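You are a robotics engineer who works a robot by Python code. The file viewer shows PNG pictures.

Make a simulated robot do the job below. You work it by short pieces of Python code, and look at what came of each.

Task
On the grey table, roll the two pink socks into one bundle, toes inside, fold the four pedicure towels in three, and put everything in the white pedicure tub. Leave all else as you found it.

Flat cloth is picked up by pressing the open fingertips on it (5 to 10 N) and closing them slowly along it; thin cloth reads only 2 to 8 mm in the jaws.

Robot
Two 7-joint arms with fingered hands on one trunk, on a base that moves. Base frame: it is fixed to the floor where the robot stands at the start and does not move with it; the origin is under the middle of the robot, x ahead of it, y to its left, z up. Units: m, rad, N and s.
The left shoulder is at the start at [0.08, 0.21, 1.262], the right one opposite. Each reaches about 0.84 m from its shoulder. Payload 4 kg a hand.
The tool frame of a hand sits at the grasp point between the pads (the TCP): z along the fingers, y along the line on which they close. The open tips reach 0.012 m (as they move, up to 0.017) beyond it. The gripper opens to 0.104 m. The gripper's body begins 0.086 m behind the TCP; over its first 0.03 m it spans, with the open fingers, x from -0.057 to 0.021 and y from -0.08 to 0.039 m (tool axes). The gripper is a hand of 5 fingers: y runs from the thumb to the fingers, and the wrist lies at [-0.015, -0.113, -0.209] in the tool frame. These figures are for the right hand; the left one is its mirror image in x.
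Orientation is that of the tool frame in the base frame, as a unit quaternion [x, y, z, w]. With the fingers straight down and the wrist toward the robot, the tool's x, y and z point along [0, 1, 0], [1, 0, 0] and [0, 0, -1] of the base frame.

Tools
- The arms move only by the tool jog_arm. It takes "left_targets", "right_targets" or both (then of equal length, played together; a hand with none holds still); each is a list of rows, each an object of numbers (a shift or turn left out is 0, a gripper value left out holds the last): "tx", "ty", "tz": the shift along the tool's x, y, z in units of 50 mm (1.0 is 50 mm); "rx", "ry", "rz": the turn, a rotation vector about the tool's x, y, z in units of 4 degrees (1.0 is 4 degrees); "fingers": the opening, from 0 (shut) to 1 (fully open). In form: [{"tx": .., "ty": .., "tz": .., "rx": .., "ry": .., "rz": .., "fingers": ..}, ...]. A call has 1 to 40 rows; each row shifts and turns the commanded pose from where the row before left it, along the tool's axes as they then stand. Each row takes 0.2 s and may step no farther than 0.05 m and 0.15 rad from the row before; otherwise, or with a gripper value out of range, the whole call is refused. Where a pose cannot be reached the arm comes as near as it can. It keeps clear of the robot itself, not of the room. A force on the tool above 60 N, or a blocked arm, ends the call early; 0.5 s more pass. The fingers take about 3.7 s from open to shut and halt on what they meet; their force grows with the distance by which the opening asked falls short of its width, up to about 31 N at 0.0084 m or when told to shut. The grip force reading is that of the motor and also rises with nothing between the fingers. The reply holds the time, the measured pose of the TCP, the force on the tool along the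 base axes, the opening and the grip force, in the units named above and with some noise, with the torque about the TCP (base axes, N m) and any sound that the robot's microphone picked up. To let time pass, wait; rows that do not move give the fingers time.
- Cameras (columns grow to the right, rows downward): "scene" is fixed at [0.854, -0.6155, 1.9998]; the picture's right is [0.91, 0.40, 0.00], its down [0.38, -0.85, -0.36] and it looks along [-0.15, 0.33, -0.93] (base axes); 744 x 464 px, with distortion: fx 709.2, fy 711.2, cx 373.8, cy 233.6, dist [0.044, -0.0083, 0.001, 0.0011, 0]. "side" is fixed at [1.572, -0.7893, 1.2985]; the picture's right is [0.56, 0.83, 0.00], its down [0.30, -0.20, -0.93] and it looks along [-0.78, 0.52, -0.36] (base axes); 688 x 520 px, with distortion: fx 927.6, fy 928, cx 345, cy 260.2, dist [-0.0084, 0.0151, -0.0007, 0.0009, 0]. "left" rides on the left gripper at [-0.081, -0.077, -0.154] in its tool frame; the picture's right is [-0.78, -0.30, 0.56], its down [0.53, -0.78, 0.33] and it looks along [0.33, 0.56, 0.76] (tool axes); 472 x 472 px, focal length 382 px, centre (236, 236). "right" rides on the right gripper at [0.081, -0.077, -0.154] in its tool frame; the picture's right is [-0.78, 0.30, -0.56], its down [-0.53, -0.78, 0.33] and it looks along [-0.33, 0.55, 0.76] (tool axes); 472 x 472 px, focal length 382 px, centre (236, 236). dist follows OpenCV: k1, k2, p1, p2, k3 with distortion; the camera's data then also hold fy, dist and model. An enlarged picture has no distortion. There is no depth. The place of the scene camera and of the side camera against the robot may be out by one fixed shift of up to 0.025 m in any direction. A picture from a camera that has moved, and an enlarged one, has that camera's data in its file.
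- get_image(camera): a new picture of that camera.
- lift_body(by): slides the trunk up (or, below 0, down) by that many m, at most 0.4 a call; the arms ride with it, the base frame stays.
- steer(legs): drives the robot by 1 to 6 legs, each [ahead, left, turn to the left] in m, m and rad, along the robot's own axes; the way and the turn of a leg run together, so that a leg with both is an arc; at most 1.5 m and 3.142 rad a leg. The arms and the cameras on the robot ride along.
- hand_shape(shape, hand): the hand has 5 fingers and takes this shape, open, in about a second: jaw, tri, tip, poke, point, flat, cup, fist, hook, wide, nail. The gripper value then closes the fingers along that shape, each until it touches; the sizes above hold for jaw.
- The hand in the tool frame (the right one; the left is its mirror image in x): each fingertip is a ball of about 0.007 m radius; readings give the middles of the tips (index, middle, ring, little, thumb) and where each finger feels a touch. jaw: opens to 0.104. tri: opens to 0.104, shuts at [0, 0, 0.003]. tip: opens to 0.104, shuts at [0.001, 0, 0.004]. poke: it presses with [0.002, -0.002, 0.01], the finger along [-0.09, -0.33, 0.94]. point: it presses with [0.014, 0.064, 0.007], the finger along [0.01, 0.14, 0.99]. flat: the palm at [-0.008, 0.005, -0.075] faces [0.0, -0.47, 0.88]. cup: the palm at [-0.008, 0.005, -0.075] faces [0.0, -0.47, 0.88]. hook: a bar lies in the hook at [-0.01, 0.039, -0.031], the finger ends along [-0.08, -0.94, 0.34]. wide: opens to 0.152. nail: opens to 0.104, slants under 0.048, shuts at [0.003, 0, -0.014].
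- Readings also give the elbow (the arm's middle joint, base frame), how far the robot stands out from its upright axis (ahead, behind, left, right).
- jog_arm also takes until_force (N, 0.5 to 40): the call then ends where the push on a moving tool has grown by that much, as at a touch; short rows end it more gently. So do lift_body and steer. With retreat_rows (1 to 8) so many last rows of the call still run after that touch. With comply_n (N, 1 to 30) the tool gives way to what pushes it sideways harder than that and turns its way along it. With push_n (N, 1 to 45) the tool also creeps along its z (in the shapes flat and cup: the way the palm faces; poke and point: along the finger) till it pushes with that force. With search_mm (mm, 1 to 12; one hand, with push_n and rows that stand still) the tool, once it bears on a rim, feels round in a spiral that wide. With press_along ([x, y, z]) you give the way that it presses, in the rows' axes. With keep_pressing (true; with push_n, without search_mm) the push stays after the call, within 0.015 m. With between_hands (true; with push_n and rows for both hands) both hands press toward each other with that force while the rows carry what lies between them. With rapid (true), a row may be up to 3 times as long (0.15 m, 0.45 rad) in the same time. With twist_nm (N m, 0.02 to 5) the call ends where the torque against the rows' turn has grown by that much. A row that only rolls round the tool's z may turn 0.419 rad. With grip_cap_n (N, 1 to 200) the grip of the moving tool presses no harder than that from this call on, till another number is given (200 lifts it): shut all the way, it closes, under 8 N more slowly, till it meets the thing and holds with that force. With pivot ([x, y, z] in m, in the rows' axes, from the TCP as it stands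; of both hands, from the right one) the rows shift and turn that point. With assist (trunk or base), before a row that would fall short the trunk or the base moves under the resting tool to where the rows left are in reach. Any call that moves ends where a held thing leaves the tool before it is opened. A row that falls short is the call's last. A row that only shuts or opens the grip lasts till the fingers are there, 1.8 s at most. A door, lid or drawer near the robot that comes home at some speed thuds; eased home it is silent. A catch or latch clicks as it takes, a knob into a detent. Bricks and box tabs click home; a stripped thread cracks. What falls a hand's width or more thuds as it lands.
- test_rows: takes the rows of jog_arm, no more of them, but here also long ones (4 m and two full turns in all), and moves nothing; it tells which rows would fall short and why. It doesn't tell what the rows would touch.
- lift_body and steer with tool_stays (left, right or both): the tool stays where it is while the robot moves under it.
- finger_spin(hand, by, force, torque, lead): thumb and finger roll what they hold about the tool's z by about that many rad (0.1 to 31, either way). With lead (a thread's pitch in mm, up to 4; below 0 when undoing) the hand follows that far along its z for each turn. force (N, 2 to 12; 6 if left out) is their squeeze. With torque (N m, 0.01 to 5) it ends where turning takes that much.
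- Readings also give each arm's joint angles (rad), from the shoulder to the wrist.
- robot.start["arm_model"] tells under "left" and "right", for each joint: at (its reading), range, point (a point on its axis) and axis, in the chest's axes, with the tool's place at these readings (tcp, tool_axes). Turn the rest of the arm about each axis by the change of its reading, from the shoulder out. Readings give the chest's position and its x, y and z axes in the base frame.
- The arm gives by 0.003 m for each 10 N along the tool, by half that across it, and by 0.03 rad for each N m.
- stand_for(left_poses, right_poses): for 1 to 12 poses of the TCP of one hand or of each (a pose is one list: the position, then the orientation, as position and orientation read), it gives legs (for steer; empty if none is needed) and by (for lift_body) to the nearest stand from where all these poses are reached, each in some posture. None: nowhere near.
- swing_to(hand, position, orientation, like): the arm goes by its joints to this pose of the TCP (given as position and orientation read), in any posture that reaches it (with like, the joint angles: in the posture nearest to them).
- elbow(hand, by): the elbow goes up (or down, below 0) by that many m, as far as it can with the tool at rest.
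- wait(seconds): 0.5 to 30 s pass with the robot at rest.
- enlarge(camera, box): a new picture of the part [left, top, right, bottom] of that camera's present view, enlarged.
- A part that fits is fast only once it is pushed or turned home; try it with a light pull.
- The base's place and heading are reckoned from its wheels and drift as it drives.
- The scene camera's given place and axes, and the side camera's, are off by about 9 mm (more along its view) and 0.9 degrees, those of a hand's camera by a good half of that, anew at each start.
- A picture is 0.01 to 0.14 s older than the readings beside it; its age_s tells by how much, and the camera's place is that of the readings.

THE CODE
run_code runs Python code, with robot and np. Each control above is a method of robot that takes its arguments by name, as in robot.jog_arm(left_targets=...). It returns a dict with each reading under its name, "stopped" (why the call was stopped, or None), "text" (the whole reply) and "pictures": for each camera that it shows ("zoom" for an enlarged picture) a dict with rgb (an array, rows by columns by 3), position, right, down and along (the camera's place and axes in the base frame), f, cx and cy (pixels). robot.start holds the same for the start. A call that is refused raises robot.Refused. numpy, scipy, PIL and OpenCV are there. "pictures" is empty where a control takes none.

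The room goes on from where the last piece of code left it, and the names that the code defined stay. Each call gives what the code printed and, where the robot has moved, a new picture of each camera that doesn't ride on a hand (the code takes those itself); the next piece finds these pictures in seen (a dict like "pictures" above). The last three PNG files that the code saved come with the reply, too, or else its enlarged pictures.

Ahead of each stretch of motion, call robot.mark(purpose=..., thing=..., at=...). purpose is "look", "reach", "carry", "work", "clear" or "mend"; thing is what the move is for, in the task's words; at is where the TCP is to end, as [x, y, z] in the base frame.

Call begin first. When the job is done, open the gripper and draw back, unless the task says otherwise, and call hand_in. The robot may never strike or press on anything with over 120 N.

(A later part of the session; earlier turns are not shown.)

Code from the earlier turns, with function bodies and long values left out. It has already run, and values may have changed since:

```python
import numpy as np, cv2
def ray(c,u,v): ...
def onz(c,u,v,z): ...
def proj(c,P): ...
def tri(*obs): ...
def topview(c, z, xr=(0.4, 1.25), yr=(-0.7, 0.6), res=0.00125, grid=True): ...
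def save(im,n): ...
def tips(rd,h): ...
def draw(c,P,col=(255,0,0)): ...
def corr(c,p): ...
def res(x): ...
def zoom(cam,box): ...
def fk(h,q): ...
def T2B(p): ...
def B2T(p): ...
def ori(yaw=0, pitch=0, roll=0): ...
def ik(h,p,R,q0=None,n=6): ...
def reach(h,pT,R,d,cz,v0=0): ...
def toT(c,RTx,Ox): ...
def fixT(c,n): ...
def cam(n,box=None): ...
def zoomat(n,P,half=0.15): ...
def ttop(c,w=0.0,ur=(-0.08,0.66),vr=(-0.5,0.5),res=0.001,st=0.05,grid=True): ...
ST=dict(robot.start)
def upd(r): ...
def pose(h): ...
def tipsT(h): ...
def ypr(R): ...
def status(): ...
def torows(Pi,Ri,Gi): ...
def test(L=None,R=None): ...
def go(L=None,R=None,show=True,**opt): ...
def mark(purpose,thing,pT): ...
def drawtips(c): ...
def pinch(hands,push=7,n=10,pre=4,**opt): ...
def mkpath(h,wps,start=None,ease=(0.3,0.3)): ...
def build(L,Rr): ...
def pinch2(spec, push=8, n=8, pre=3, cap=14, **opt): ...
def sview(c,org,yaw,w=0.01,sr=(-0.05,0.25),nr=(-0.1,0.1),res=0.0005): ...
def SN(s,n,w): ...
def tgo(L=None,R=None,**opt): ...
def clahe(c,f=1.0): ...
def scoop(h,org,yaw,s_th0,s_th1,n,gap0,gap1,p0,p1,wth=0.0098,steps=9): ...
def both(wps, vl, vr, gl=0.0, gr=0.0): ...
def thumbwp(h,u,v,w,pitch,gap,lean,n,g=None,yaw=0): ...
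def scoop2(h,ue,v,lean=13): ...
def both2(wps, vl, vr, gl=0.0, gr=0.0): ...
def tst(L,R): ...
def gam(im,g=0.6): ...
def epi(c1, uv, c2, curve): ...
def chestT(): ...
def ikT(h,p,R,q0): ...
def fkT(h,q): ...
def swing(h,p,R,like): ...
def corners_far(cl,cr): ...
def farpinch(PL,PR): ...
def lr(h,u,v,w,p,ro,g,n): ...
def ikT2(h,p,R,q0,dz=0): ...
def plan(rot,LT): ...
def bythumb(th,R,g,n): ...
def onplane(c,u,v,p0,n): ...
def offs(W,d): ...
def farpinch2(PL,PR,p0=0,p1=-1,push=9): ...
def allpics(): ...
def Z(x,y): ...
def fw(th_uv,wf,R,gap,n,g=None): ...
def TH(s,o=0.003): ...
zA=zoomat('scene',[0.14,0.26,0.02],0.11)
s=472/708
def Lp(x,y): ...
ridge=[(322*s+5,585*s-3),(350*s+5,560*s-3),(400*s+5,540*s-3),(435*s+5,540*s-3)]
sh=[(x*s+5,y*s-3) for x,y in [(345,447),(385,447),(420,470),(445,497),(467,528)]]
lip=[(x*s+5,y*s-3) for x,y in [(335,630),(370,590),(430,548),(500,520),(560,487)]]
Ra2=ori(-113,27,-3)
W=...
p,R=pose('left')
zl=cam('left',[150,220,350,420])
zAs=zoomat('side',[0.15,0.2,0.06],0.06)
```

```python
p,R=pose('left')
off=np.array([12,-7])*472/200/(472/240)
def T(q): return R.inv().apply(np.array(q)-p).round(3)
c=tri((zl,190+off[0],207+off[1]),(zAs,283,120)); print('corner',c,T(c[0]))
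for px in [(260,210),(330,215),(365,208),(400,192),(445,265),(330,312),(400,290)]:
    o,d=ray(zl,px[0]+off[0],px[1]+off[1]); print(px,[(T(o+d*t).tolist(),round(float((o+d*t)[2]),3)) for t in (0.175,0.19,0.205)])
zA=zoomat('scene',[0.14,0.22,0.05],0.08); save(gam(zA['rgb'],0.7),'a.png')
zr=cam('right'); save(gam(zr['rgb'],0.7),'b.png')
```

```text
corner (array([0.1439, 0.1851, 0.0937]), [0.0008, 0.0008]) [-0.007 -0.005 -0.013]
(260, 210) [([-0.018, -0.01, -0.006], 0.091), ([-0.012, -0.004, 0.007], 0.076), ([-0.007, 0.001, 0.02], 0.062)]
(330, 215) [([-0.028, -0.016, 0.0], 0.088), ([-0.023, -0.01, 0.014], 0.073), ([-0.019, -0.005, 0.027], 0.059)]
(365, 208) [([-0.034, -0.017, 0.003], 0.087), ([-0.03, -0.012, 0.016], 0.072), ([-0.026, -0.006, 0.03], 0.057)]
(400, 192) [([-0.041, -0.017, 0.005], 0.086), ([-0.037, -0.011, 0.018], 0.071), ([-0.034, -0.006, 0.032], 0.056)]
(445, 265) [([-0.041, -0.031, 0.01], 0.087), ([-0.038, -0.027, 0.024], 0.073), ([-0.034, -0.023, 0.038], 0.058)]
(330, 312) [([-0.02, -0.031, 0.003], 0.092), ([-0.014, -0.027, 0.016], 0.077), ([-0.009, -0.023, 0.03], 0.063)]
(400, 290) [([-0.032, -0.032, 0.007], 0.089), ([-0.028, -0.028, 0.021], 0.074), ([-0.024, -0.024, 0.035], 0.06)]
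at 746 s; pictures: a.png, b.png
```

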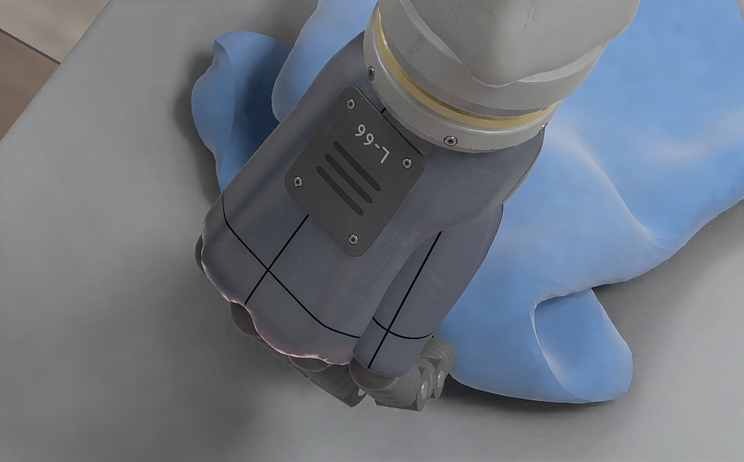

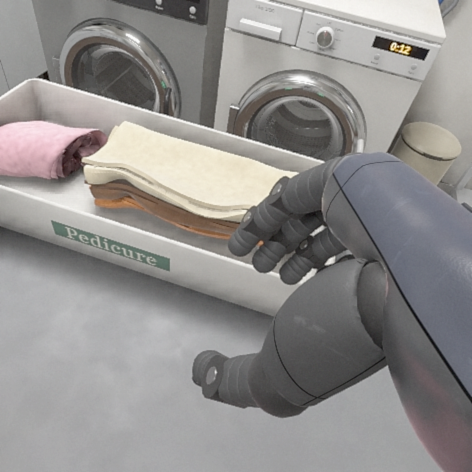

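```python
p,R=pose('left')
R3=ori(-112,20,-3)
Pa=p+[-0.002,-0.004,-0.026]
Pb_=Pa+R3.apply([-0.011,0,0])+[0,0,-0.009]
mark('mend','blue pedicure towel',Pb_)
r=tgo([(Pa,R3,0.,4),(Pa,R3,0.14,3),(Pb_,R3,0.14,3)],None)
print(ST['left_fingertips'],tipsT('left').round(3))
zl=cam('left',[150,220,350,420]); zAs=zoomat('side',[0.145,0.19,0.045],0.05)
save(gam(zl['rgb'],0.6),'a.png'); save(gam(zAs['rgb'],0.7),'b.png')
```

```text
["left joints allow a turn about the tool's z of: [2.967, -2.269]", 'stops so far: 1']
t 748.6 stopped None
left p [0.1384 0.1842 0.0453] ypr [-112.    19.9   -2.8] F [-0.1 -2.1  1.2] w 0.0163 gf 0.1 tipw [0.0368 0.0368 0.0392 0.049  0.048 ] q [ 1.09  0.21 -1.21  1.71  0.5  -1.87 -1.69]
right p [ 0.2807 -0.1491  0.1907] ypr [ 0.1 -8.  29.9] F [-2.6 -2.7  0.6] w 0.051 gf 0.0 tipw [0.1951 0.1873 0.1816 0.1852 0.1843] q [ 0.78  0.13 -0.66  1.94  0.6  -1.26  0.09]
[[-0.0069, 0.0136, 0.0044], [0.0109, 0.0133, 0.0037], [0.0288, 0.0149, -0.0003], [0.042, 0.0171, -0.0122], [0.0001, -0.0156, 0.0027]] [[0.128 0.176 0.037]
 [0.144 0.17  0.037]
 [0.16  0.161 0.039]
 [0.171 0.15  0.049]
 [0.144 0.199 0.048]]
at 749 s; pictures: scene, side, a.png, b.png
```

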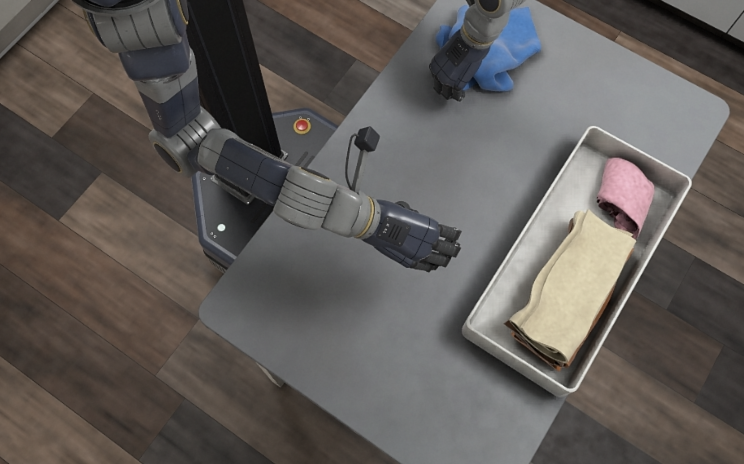

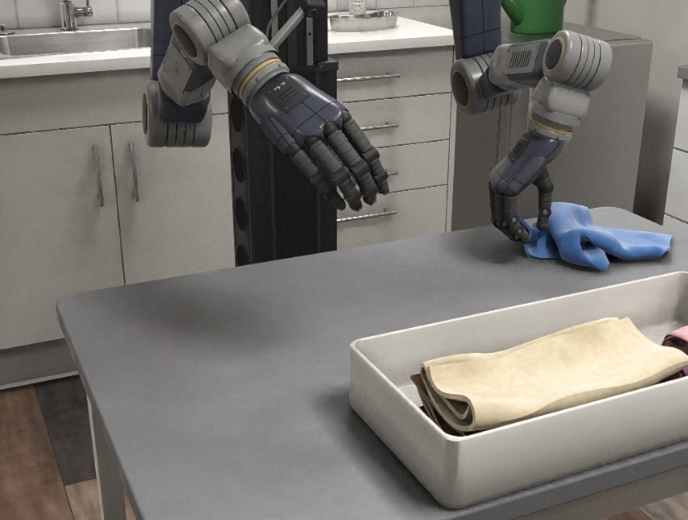

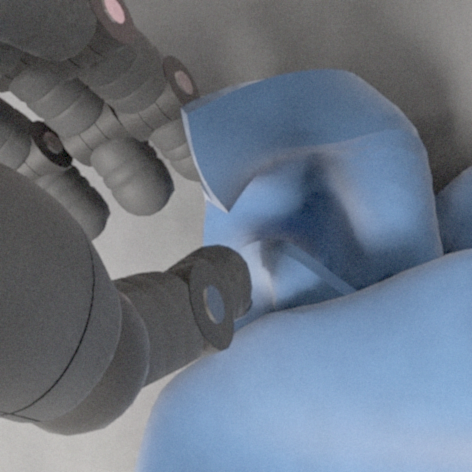

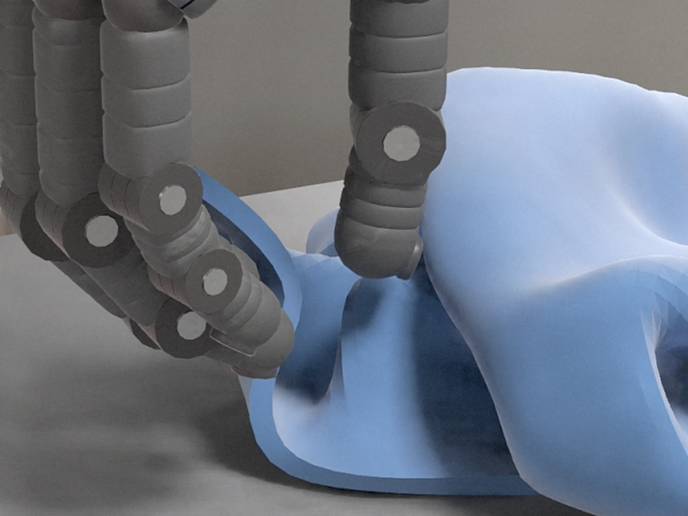

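```python
p,R=pose('left')
def Hc(x,y): return (zl,x+off[0],y+off[1])
def Sd(x,y): return (zAs,x+13,y-4)
for nm,a,b in [('tip',(183,110),(195,163)),('bend',(228,210),(300,305))]:
    c=tri(Hc(*a),Sd(*b)); print(nm,c[0].round(3),c[1],T(c[0]))
far=[(x+off[0],y+off[1]) for x,y in [(183,110),(192,160),(207,190),(228,210)]]
for uv in [(240,205),(275,250)]:
    q,e=epi(zAs,(uv[0]+13,uv[1]-4),zl,far); print(q,e,T(q))
print('pleat top',T(tri(Hc(275,243),Sd(365,280))[0]))
print(proj(zAs,tipsT('left')).round(0),proj(zl,tipsT('left')).round(0))
for px in [(260,80),(345,72),(415,130),(437,220),(205,240)]:
    print(px,[(T(onz(*Hc(*px),w)).tolist(),w) for w in (0.01,0.03,0.05)])
```

```text
tip [0.119 0.175 0.06 ] [0.0001, 0.0001] [-0.016  0.01  -0.018]
bend [0.136 0.189 0.035] [0.0003, 0.0003] [-0.003  0.001  0.011]
[0.127 0.18  0.053] 0.0 [-0.009  0.005 -0.01 ]
[0.132 0.185 0.045] 0.0 [-0.006  0.002 -0.   ]
pleat top [-0.01  -0.012  0.013]
[[233. 286.]
 [256. 319.]
 [265. 340.]
 [255. 317.]
 [386. 241.]] [[221. 137.]
 [157. 177.]
 [ 85. 205.]
 [  5. 214.]
 [233. 275.]]
(260, 80) [([-0.016, 0.034, 0.026], 0.01), ([-0.023, 0.023, 0.009], 0.03), ([-0.029, 0.012, -0.008], 0.05)]
(345, 72) [([-0.035, 0.025, 0.03], 0.01), ([-0.04, 0.015, 0.013], 0.03), ([-0.044, 0.006, -0.005], 0.05)]
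(415, 130) [([-0.042, 0.007, 0.037], 0.01), ([-0.046, -0.001, 0.019], 0.03), ([-0.05, -0.009, 0.001], 0.05)]
(437, 220) [([-0.036, -0.012, 0.044], 0.01), ([-0.04, -0.018, 0.025], 0.03), ([-0.044, -0.024, 0.006], 0.05)]
(205, 240) [([0.016, 0.008, 0.034], 0.01), ([0.007, -0.0, 0.016], 0.03), ([-0.002, -0.008, -0.002], 0.05)]
at 749 s; pictures: none, as the robot has not moved
```

```python
p0,R0_=pose('left')
def TP(x,y,z): return p0+R0_.apply([x,y,z])
r=tgo([(TP(0,0.006,-0.004),R0_,0.235,3),(TP(-0.021,0.007,-0.004),R0_,0.235,4)],None)
p,R=pose('left')
zl=cam('left',[150,220,350,420]); zAs=zoomat('side',[0.135,0.19,0.045],0.05)
save(gam(zl['rgb'],0.6),'a.png'); save(gam(zAs['rgb'],0.7),'b.png')
```

```text
["left joints allow a turn about the tool's z of: [2.967, -2.094]", 'stops so far: 1']
t 750.4 stopped None
left p [0.1165 0.1842 0.0472] ypr [-112.    19.9   -2.8] F [-0.7 -1.4  1.4] w 0.0258 gf 0.1 tipw [0.0371 0.0361 0.0395 0.05   0.0518] q [ 1.23  0.05 -1.24  1.78  0.33 -1.93 -1.82]
right p [ 0.2807 -0.1492  0.1907] ypr [ 0.1 -8.  29.9] F [-2.7 -2.5  0.5] w 0.051 gf 0.0 tipw [0.1951 0.1873 0.1816 0.1852 0.1843] q [ 0.78  0.13 -0.66  1.94  0.6  -1.26  0.09]
at 750 s; pictures: scene, side, a.png, b.png
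```

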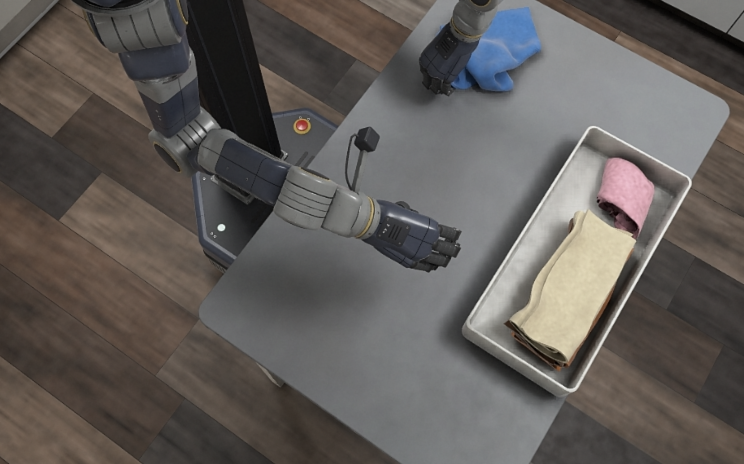

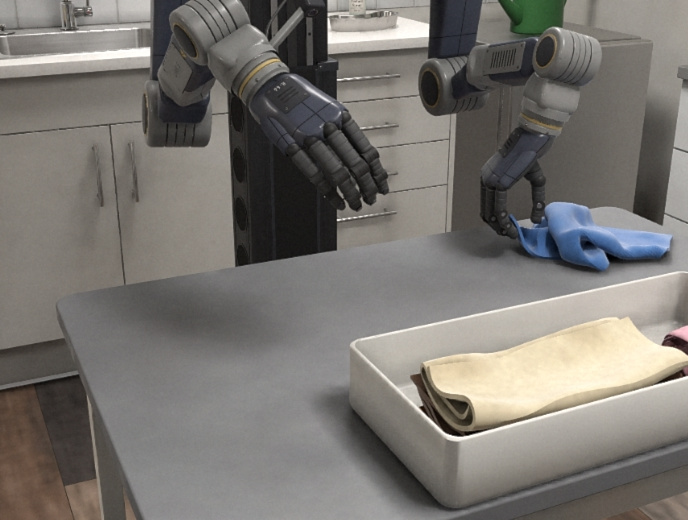

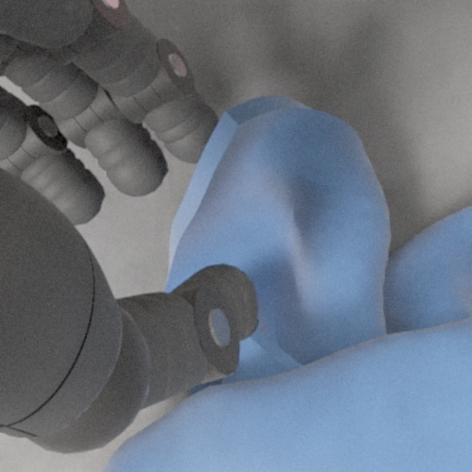

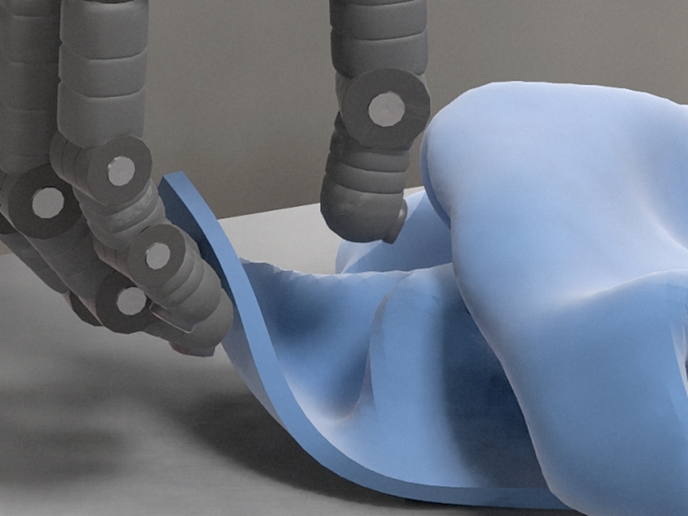

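```python
for nm,a,b in [('tip',(236,124),(181,172)),('tip2',(226,110),(163,178))]:
    c=tri(Hc(*a),Sd(*b)); print(nm,c[0].round(3),c[1],T(c[0]))
far=[(x+off[0],y+off[1]) for x,y in [(236,124),(215,170),(195,215),(175,255),(167,290)]]
for uv in [(215,220),(245,275),(270,340),(295,400)]:
    q,e=epi(zAs,(uv[0]+13,uv[1]-4),zl,far); print('far',q,e,T(q))
oth=[(x+off[0],y+off[1]) for x,y in [(240,120),(275,107),(315,110),(355,135),(378,180),(390,240),(385,330)]]
for uv in [(250,260),(290,271),(340,273),(400,272)]:
    q,e=epi(zAs,(uv[0]+13,uv[1]-4),zl,oth); print('oth',q,e,T(q))
```

```text
tip [0.094 0.182 0.052] [0.0001, 0.0001] [-0.02   0.008 -0.007]
tip2 [0.094 0.179 0.051] [0.0001, 0.0001] [-0.019  0.011 -0.008]
far [0.106 0.183 0.046] 0.0 [-0.009  0.005 -0.   ]
far [0.117 0.183 0.038] 0.0 [0.001 0.004 0.008]
far [0.127 0.182 0.029] 0.0 [0.011 0.004 0.017]
far [0.138 0.181 0.02 ] 0.0 [0.022 0.004 0.026]
oth [0.088 0.205 0.029] 0.0001 [-0.033 -0.002  0.022]
oth [0.092 0.211 0.027] 0.0001 [-0.032 -0.008  0.026]
oth [0.099 0.218 0.028] 0.0002 [-0.028 -0.017  0.028]
oth [0.109 0.225 0.03 ] 0.0001 [-0.021 -0.027  0.029]
at 750 s; pictures: none, as the robot has not moved
```

```python
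p0,R0_=pose('left')
r=tgo([(TP(-0.012,0.003,0.004),R0_,0.19,3),(TP(-0.013,0.003,0.015),R0_,0.17,2),(TP(-0.013,0.003,0.015),R0_,0.,4),(TP(-0.013,0.003,0.015),R0_,0.,1)],None,grip_cap_n=15)
print(ST['left_fingertips'])
p,R=pose('left')
zl=cam('left',[150,220,350,420]); zAs=zoomat('side',[0.125,0.19,0.04],0.05)
save(gam(zl['rgb'],0.6),'a.png'); save(gam(zAs['rgb'],0.7),'b.png')
```

```text
['left_mean force: [-1.79, -0.31, 2.14]', 'right_mean force: [-3.04, -2.04, 0.61]', "left joints allow a turn about the tool's z of: [3.142, -2.269]", 'stops so far: 1']
t 753.7 stopped None
left p [0.1041 0.1917 0.0328] ypr [-112.    19.9   -2.8] F [-1.7 -0.7  2.1] w 0.0061 gf 14.8 tipw [0.0262 0.0295 0.0291 0.039  0.0337] q [ 1.33 -0.11 -1.19  1.79  0.15 -1.92 -2.02]
right p [ 0.2807 -0.1492  0.1907] ypr [ 0.1 -8.  29.9] F [-2.7 -2.4  0.5] w 0.051 gf 0.1 tipw [0.1951 0.1873 0.1816 0.1852 0.1843] q [ 0.78  0.13 -0.66  1.94  0.6  -1.26  0.09]
[[-0.0062, 0.0109, 0.0033], [0.0112, 0.0049, 0.0012], [0.0281, 0.0061, 0.0003], [0.0423, 0.0075, -0.0114], [-0.0012, -0.0024, -0.0001]]
at 754 s; pictures: scene, side, a.png, b.png
```

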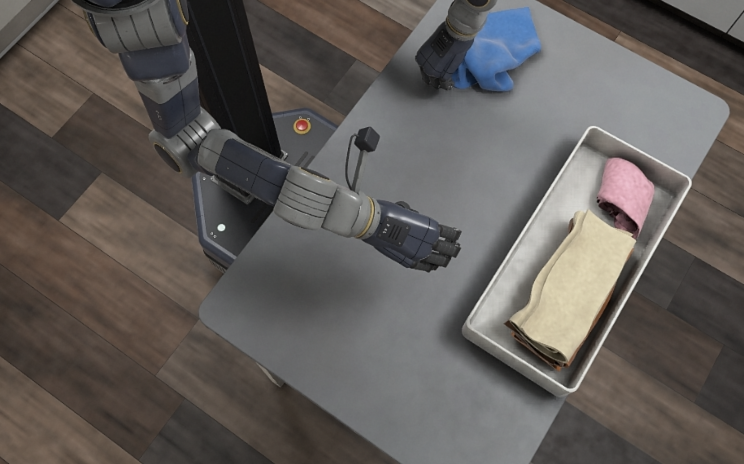

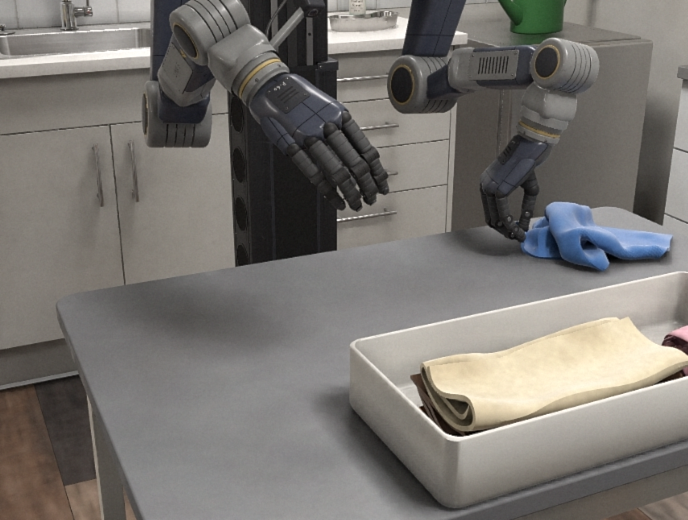

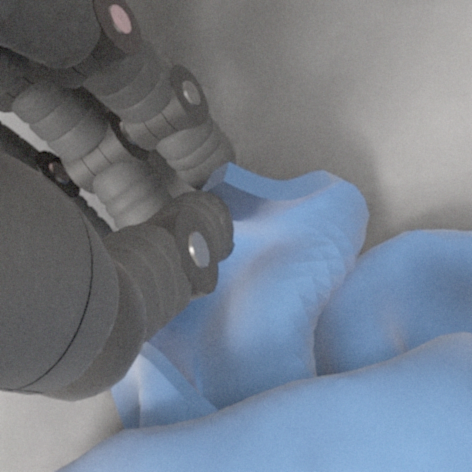

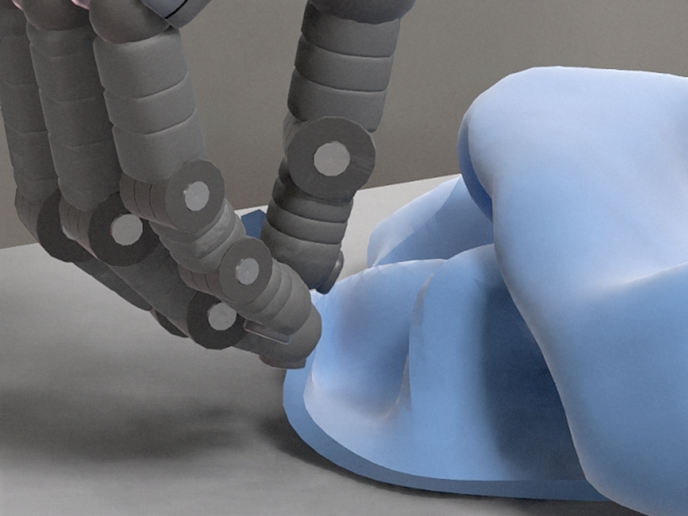

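```python
c=tri(Hc(230,165),Sd(260,208)); print(c[0].round(3),c[1],T(c[0]))
z3=cam('left',[205,270,305,370]); z4=zoomat('side',[0.11,0.19,0.035],0.025); z5=zoomat('scene',[0.11,0.2,0.03],0.04)
save(gam(z3['rgb'],0.6),'a.png'); save(gam(z4['rgb'],0.6),'b.png'); save(gam(z5['rgb'],0.6),'c.png')
print([l for l in r['text'].split('\n') if 'touch' in l or 'feel' in l])
```

```text
[0.09  0.196 0.039] [0.0014, 0.0014] [-0.015 -0.001 -0.006]
[]
at 754 s; pictures: a.png, b.png, c.png
```

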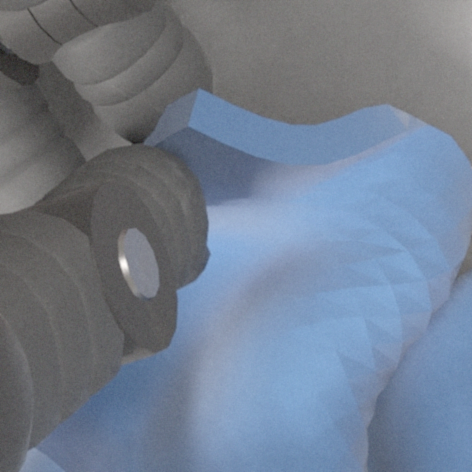

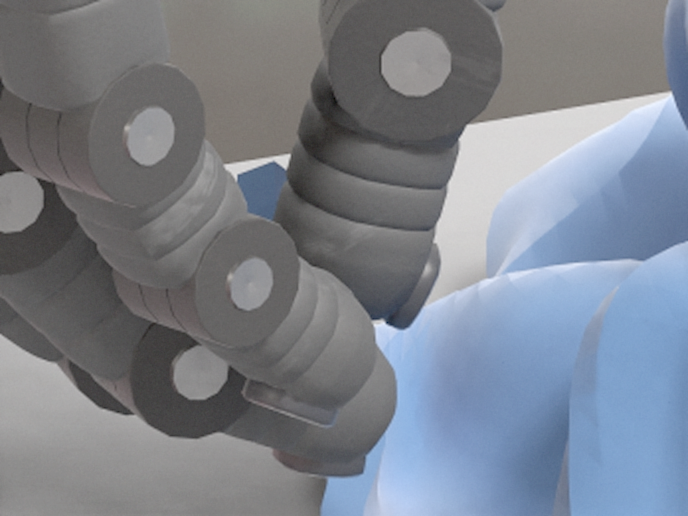

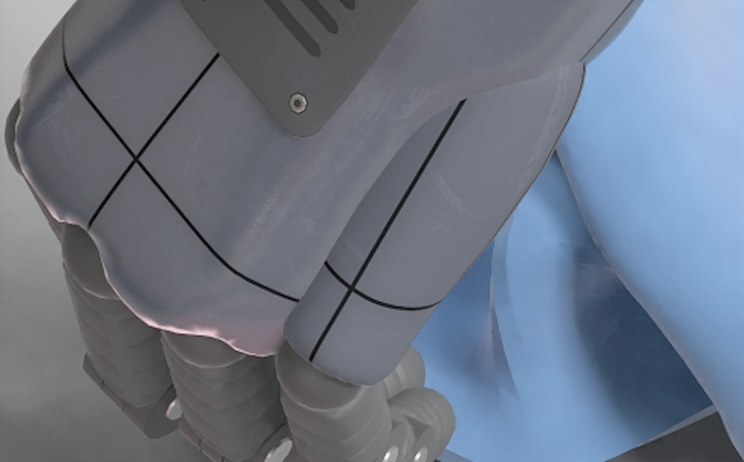

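```python
p0,R0_=pose('left')
mark('mend','blue pedicure towel',TP(0,0.02,-0.015))
r=tgo([(TP(0,0.008,-0.002),R0_,0.2,4),(TP(0,0.026,-0.022),R0_,0.5,5)],None)
p,R=pose('left'); print(tipsT('left').round(3))
zl=cam('left',[130,200,370,440]); zAs=zoomat('side',[0.115,0.18,0.035],0.06)
save(gam(zl['rgb'],0.6),'a.png'); save(gam(zAs['rgb'],0.7),'b.png')
```

```text
["left joints allow a turn about the tool's z of: [3.142, -0.873]", 'stops so far: 1']
t 755.9 stopped None
left p [0.0932 0.1613 0.0447] ypr [-112.    19.9   -2.8] F [-0.2 -0.3  2.1] w 0.0479 gf 0.0 tipw [0.0299 0.0288 0.0311 0.0419 0.0536] q [ 1.26 -0.2  -1.18  1.85  0.07 -1.94 -1.99]
right p [ 0.2808 -0.1494  0.1907] ypr [ 0.1 -8.  29.9] F [-2.7 -2.5  0.6] w 0.051 gf 0.0 tipw [0.1951 0.1873 0.1816 0.1852 0.1843] q [ 0.78  0.13 -0.66  1.94  0.6  -1.26  0.09]
[[0.076 0.136 0.03 ]
 [0.092 0.13  0.029]
 [0.108 0.123 0.031]
 [0.121 0.112 0.042]
 [0.105 0.19  0.054]]
at 756 s; pictures: scene, side, a.png, b.png
```

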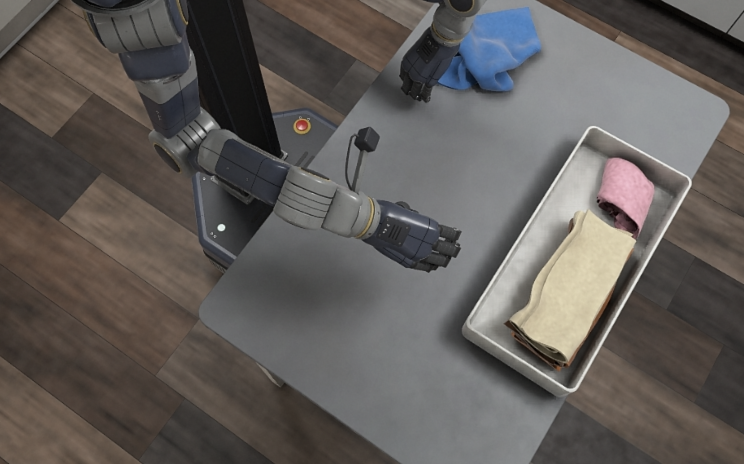

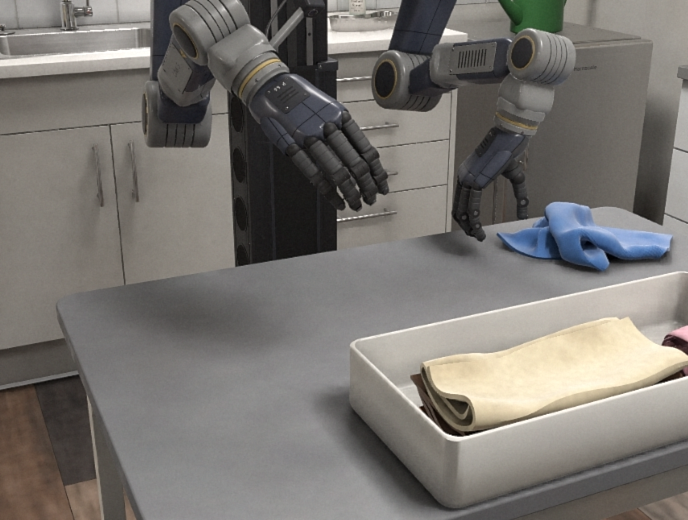

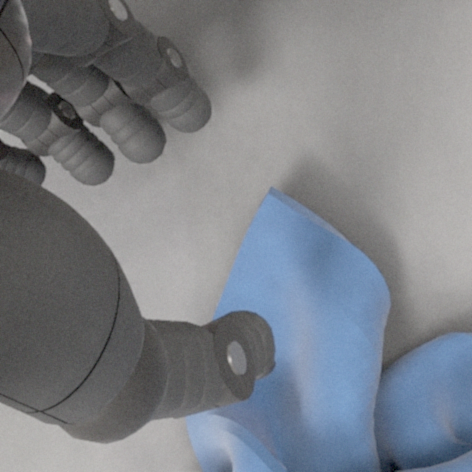

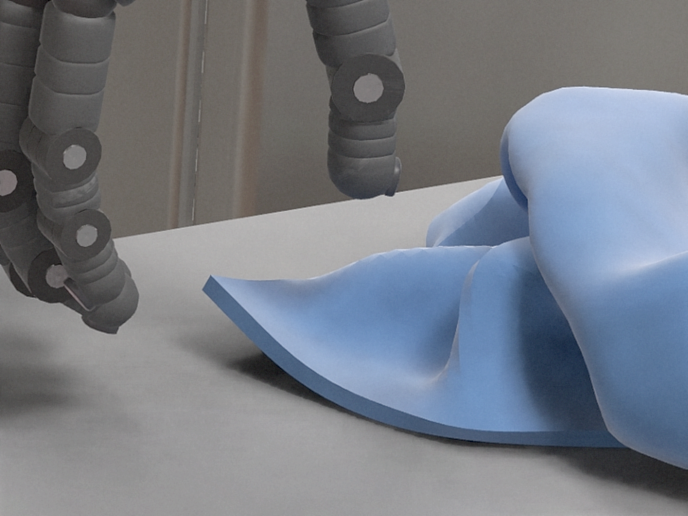

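```python
off=np.array([12,-7])
c=tri(Hc(274,192),Sd(211,276)); print('tip',c)
far=[(x+off[0],y+off[1]) for x,y in [(274,192),(252,228),(232,270),(217,312),(200,370),(187,420)]]
for uv in [(250,322),(300,365),(370,400),(450,427)]:
    q,e=epi(zAs,(uv[0]+13,uv[1]-4),zl,far); print('far',q,e)
oth=[(x+off[0],y+off[1]) for x,y in [(274,192),(310,215),(350,245),(380,275),(390,300),(383,370),(376,440)]]
for uv in [(260,282),(300,281),(340,268),(385,252),(440,247)]:
    q,e=epi(zAs,(uv[0]+13,uv[1]-4),zl,oth); print('oth',q,e)
zl3=dict(zl); zl3['cx']=zl['cx']-12; zl3['cy']=zl['cy']+7
save(gam(ttop(zl3,0.014,(0.04,0.18),(0.12,0.26),0.0002,0.01),0.7),'a.png')
zA=zoomat('scene',[0.15,0.26,0.02],0.11); save(gam(zA['rgb'],0.7),'b.png')
```

```text
tip (array([0.0815, 0.1691, 0.0229]), [0.0007, 0.0007])
far [0.099 0.17  0.017] 0.0
far [0.116 0.172 0.012] 0.0001
far [0.135 0.179 0.009] 0.0001
far [0.154 0.186 0.008] 0.0001
oth [0.08  0.185 0.019] 0.0
oth [0.08  0.196 0.017] 0.0
oth [0.082 0.206 0.02 ] 0.0001
oth [0.089 0.213 0.025] 0.0002
oth [0.1   0.22  0.029] 0.0002
at 756 s; pictures: a.png, b.png
```

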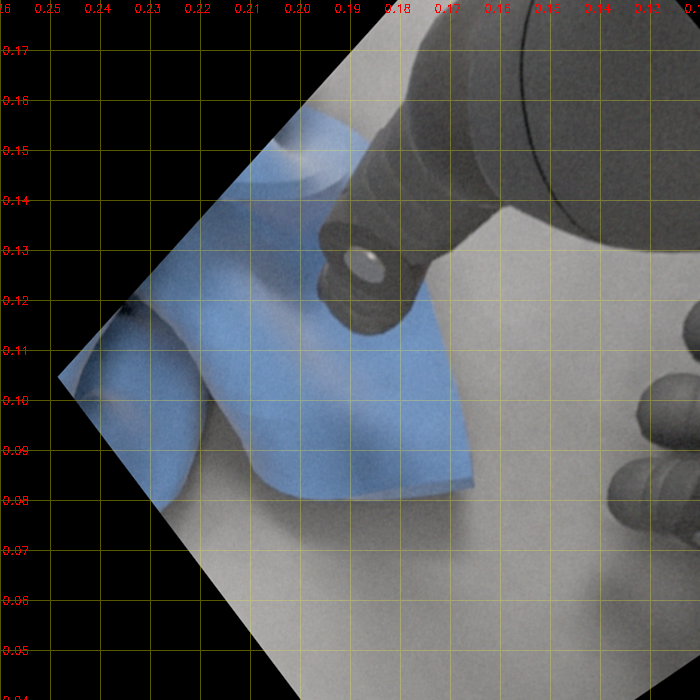

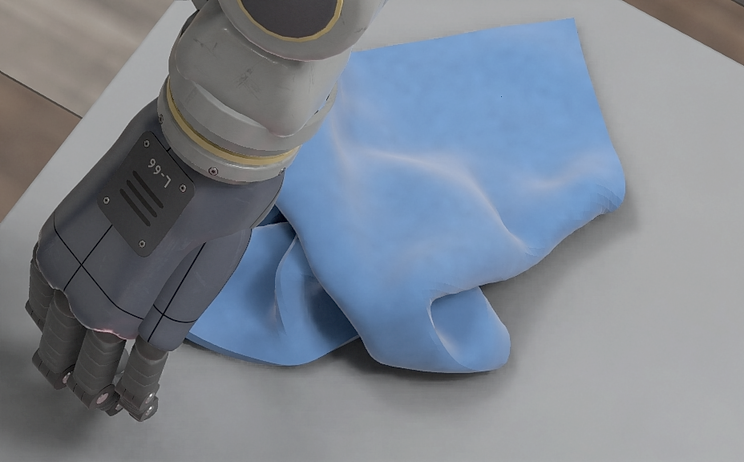

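```python
th=(0.1065,0.196)
W=[fw((0.106,0.194),0.026,ori(-132,16,-3),0.040,4),fw(th,0.0112,ori(-137,9,-3),0.037,4),fw(th,0.011,ori(-137,13,-3),0.019,4),fw(th,0.0112,ori(-137,22,-3),0.005,3,g=0.),fw(th,0.0112,ori(-137,22,-3),0.005,2,g=0.)]
for w_ in W: print(w_[0].round(3),(w_[0]+w_[1].apply([0,-(w_[2]*0.052+0.0072),0.003])).round(4))
mark('reach','blue pedicure towel',W[-1][0])
r=tgo(W[:3],None,grip_cap_n=15)
if r:
    print(ST['left_fingertips'],tipsT('left').round(3))
    zl=cam('left',[150,220,350,420]); zAs=zoomat('side',[0.10,0.18,0.025],0.045)
    save(gam(zl['rgb'],0.6),'a.png'); save(gam(zAs['rgb'],0.7),'b.png')
```

```text
[0.088 0.174 0.038] [0.106  0.194  0.0425]
[0.088 0.178 0.02 ] [0.1065 0.196  0.0208]
[0.094 0.184 0.019] [0.1065 0.196  0.02  ]
[0.099 0.189 0.019] [0.1048 0.1944 0.019 ]
[0.099 0.189 0.019] [0.1048 0.1944 0.019 ]
["left joints allow a turn about the tool's z of: [0.0, -2.269]", 'stops so far: 1']
t 763.6 stopped None
left p [0.094  0.185  0.0187] ypr [-137.    12.9   -3. ] F [-1.4 -0.3  1.5] w 0.0207 gf 12.8 tipw [0.0158 0.0129 0.0133 0.0244 0.0206] q [-1.76 -0.45  1.39  1.68  0.81 -1.79 -1.92]
right p [ 0.2807 -0.1489  0.1908] ypr [ 0.1 -8.  29.9] F [-3.9 -2.9 -0.1] w 0.051 gf 0.3 tipw [0.1952 0.1874 0.1817 0.1853 0.1844] q [ 0.78  0.13 -0.66  1.94  0.6  -1.26  0.09]
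[[-0.0061, 0.0105, 0.0009], [0.0116, 0.0155, 0.0018], [0.0275, 0.015, 0.0006], [0.0427, 0.0163, -0.0119], [-0.002, -0.0016, -0.0015]] [[0.082 0.183 0.016]
 [0.091 0.167 0.013]
 [0.102 0.155 0.013]
 [0.11  0.141 0.024]
 [0.094 0.187 0.021]]
at 764 s; pictures: scene, side, a.png, b.png
```

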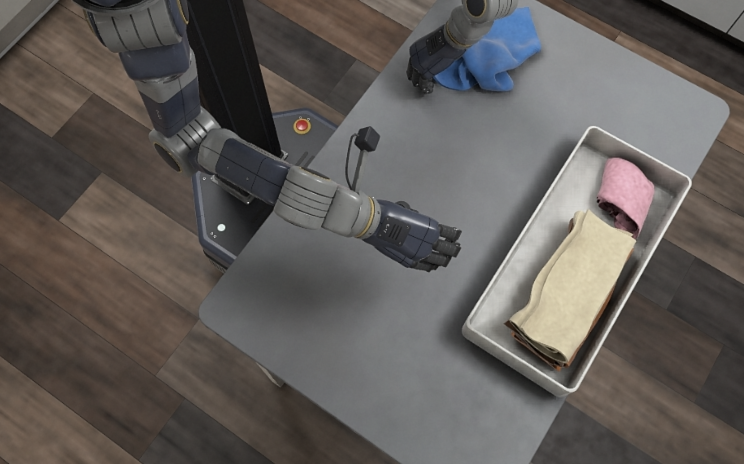

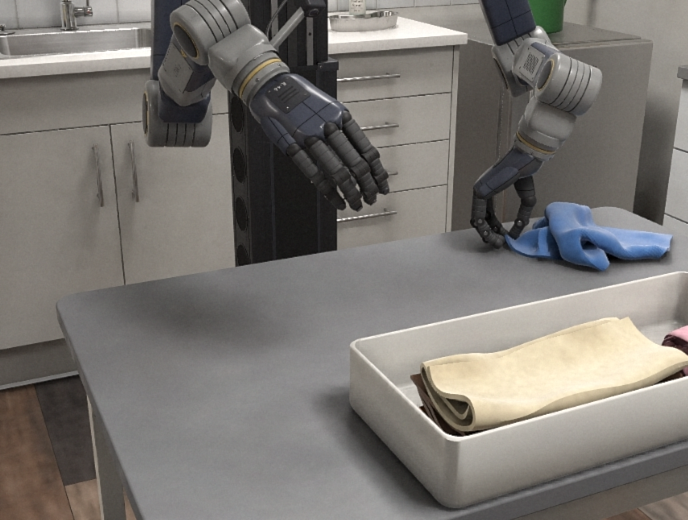

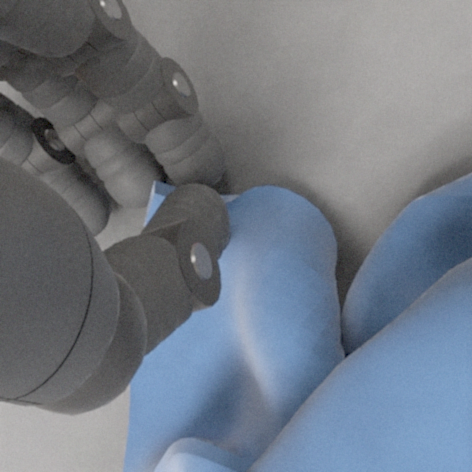

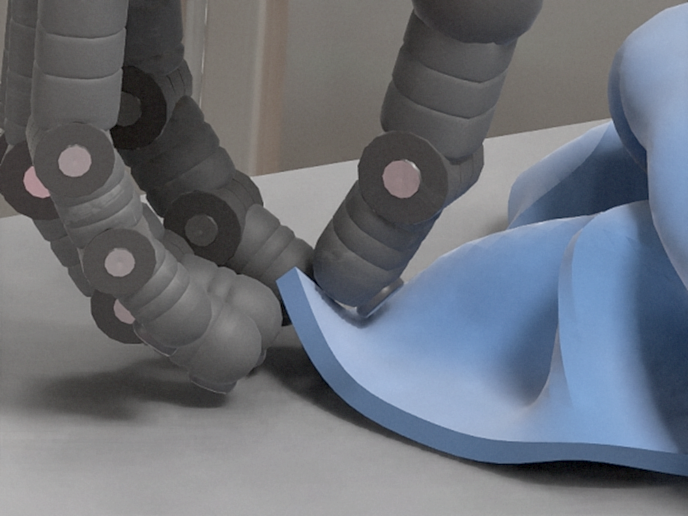

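```python
p0,R0_=pose('left')
print(B2T(ST['left_elbow']))
Rp=ori(-130,3,-3)
W=[(p0+[0,0,0.004],R0_,0.24,2),fw((0.107,0.197),0.028,ori(-132,9,-3),0.040,5)]
mark('mend','blue pedicure towel',[0.098,0.187,0.017])
tst(W+[fw((0.108,0.197),0.0112,Rp,0.038,4)],None)
r=tgo(W,None)
if r:
    print(ST['left_fingertips'],tipsT('left').round(3))
    zl=cam('left',[130,200,370,440]); zAs=zoomat('side',[0.115,0.18,0.035],0.06)
    save(gam(zl['rgb'],0.6),'a.png'); save(gam(zAs['rgb'],0.7),'b.png')
```

```text
[-0.1148  0.3359  0.2251]
every row is in reach
["left joints allow a turn about the tool's z of: [0.0, -2.443]", 'stops so far: 1']
t 765.7 stopped None
left p [0.089  0.1764 0.0375] ypr [-132.1    9.    -3. ] F [ 0.1 -1.7  0.5] w 0.0394 gf 0.0 tipw [0.0299 0.0282 0.0304 0.0422 0.0386] q [-1.76 -0.43  1.45  1.7   0.88 -1.85 -1.85]
right p [ 0.2808 -0.1489  0.1908] ypr [ 0.1 -8.  29.9] F [-3.9 -2.6 -0.1] w 0.051 gf 0.0 tipw [0.1952 0.1874 0.1817 0.1853 0.1844] q [ 0.78  0.13 -0.66  1.94  0.6  -1.25  0.09]
[[-0.0053, 0.0276, 0.0036], [0.0114, 0.0275, 0.0044], [0.0273, 0.0273, 0.0014], [0.0428, 0.0291, -0.0116], [-0.0001, -0.0278, 0.0033]] [[0.067 0.16  0.03 ]
 [0.08  0.149 0.028]
 [0.091 0.138 0.03 ]
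 [0.101 0.125 0.042]
 [0.108 0.197 0.039]]
at 766 s; pictures: scene, side, a.png, b.png
```

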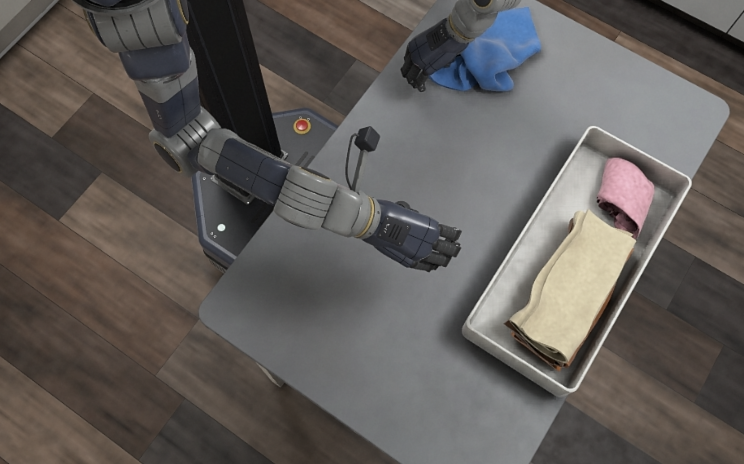

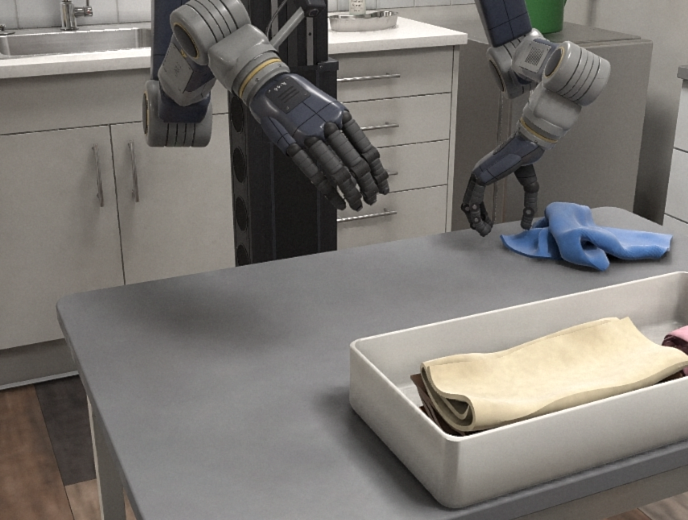

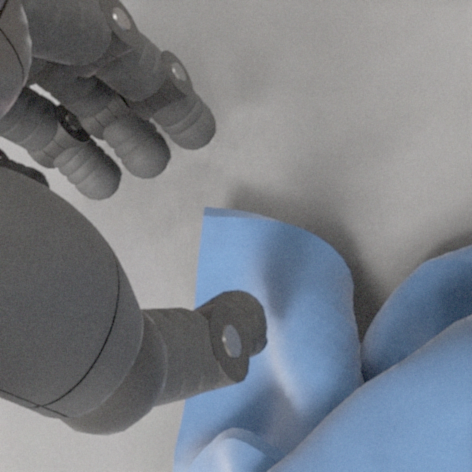

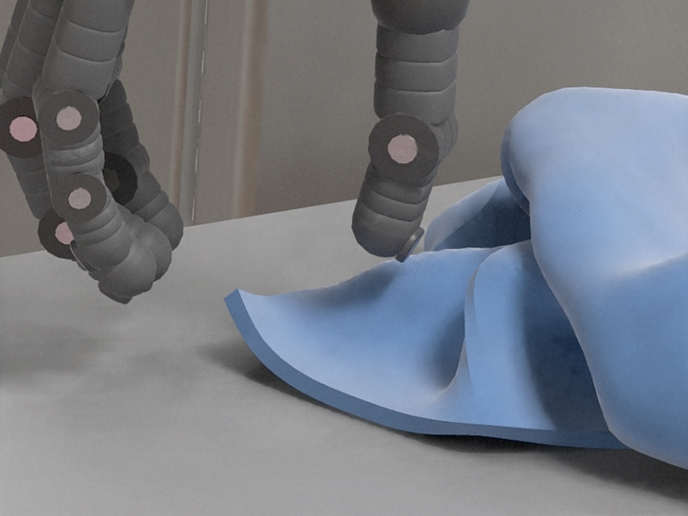

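```python
c=tri(Hc(206,212),Sd(239,289)); print('tip',c)
tp=c[0][:2]; th=tp+0.036*np.array([np.cos(np.radians(46)),np.sin(np.radians(46))]); print(th)
Rp=ori(-131,1,-3)
r=tgo([fw(th,0.016,ori(-131,4,-3),0.038,3),fw(th,0.0112,Rp,0.037,3)],None)
print(tipsT('left').round(4))
zAs=zoomat('side',[0.10,0.18,0.025],0.045); zl=cam('left',[150,220,350,420])
save(gam(zl['rgb'],0.6),'a.png'); save(gam(zAs['rgb'],0.7),'b.png')
```

```text
tip (array([0.0891, 0.1715, 0.0222]), [0.001, 0.001])
[0.1141 0.1974]
["left joints allow a turn about the tool's z of: [0.0, -2.793]", 'stops so far: 1']
t 767.3 stopped None
left p [0.0946 0.1784 0.0176] ypr [-131.1    2.2   -3.4] F [ 0.4 -1.1  2.1] w 0.0371 gf 0.2 tipw [0.0132 0.013  0.0141 0.0255 0.015 ] q [-1.86 -0.47  1.54  1.53  1.01 -1.81 -1.91]
right p [ 0.2808 -0.1489  0.1907] ypr [ 0.1 -8.  29.9] F [-3.5 -2.9  0.2] w 0.051 gf 0.1 tipw [0.1951 0.1873 0.1816 0.1852 0.1843] q [ 0.78  0.13 -0.66  1.94  0.6  -1.25  0.09]
[[0.0737 0.1637 0.0132]
 [0.0853 0.1522 0.013 ]
 [0.0978 0.1405 0.0141]
 [0.108  0.1277 0.0255]
 [0.1115 0.1986 0.015 ]]
at 767 s; pictures: scene, side, a.png, b.png
```

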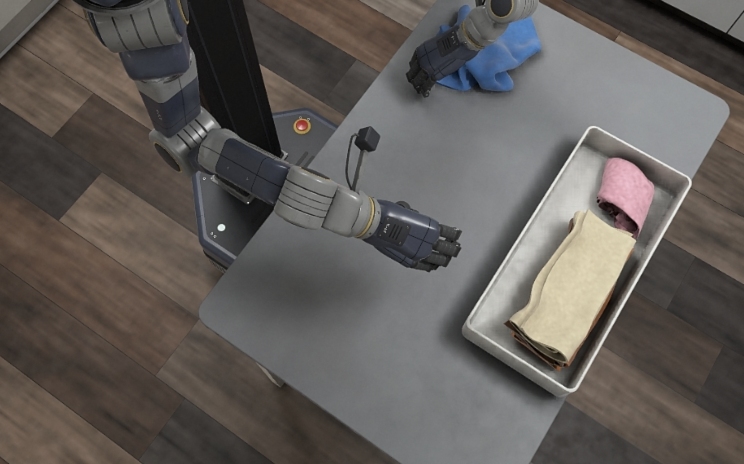

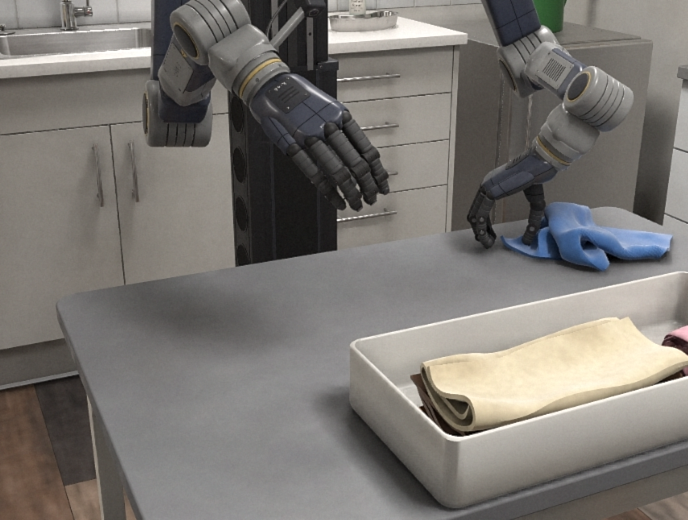

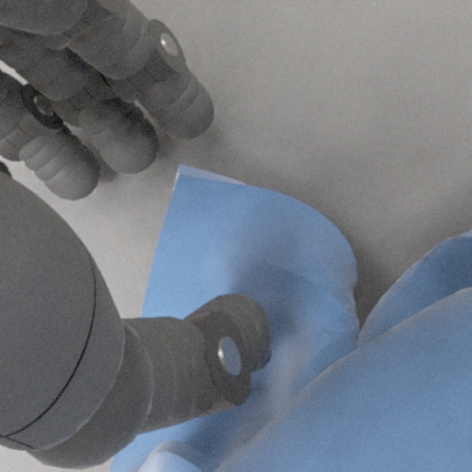

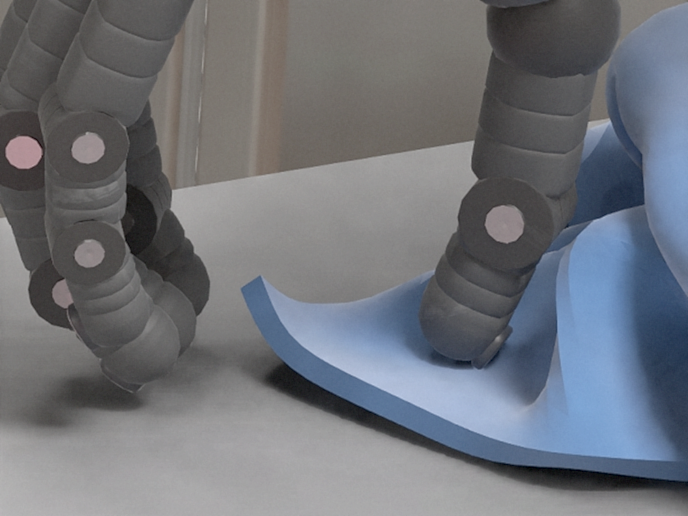

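```python
r=pinch2({'left':([0.008,0.009,0],ori(-129,0,-3))},push=7,n=7,pre=3,cap=15)
print(ST['left_fingertips'],tipsT('left').round(3))
zAs=zoomat('side',[0.10,0.18,0.025],0.045); zl=cam('left',[150,220,350,420])
save(gam(zl['rgb'],0.6),'a.png'); save(gam(zAs['rgb'],0.7),'b.png')
```

```text
['stops so far: 1']
t 769.0 stopped None
left p [0.0959 0.1823 0.0153] ypr [-129.8    1.1   -3.4] F [1.8 0.4 5. ] w 0.0238 gf 14.7 tipw [0.0117 0.0107 0.012  0.0245 0.014 ] q [-1.86 -0.47  1.56  1.51  1.03 -1.8  -1.92]
right p [ 0.2806 -0.149   0.1907] ypr [ 0.1 -8.  29.9] F [-3.7 -2.9  0.2] w 0.051 gf 0.0 tipw [0.1951 0.1873 0.1816 0.1852 0.1843] q [ 0.78  0.13 -0.66  1.94  0.6  -1.25  0.09]
[[-0.0066, 0.0161, 0.0037], [0.0118, 0.019, 0.0035], [0.0268, 0.016, 0.0014], [0.0415, 0.0169, -0.012], [-0.0004, -0.0164, 0.0016]] [[0.08  0.174 0.012]
 [0.093 0.16  0.011]
 [0.106 0.153 0.012]
 [0.117 0.142 0.024]
 [0.106 0.195 0.014]]
at 769 s; pictures: scene, side, a.png, b.png
```

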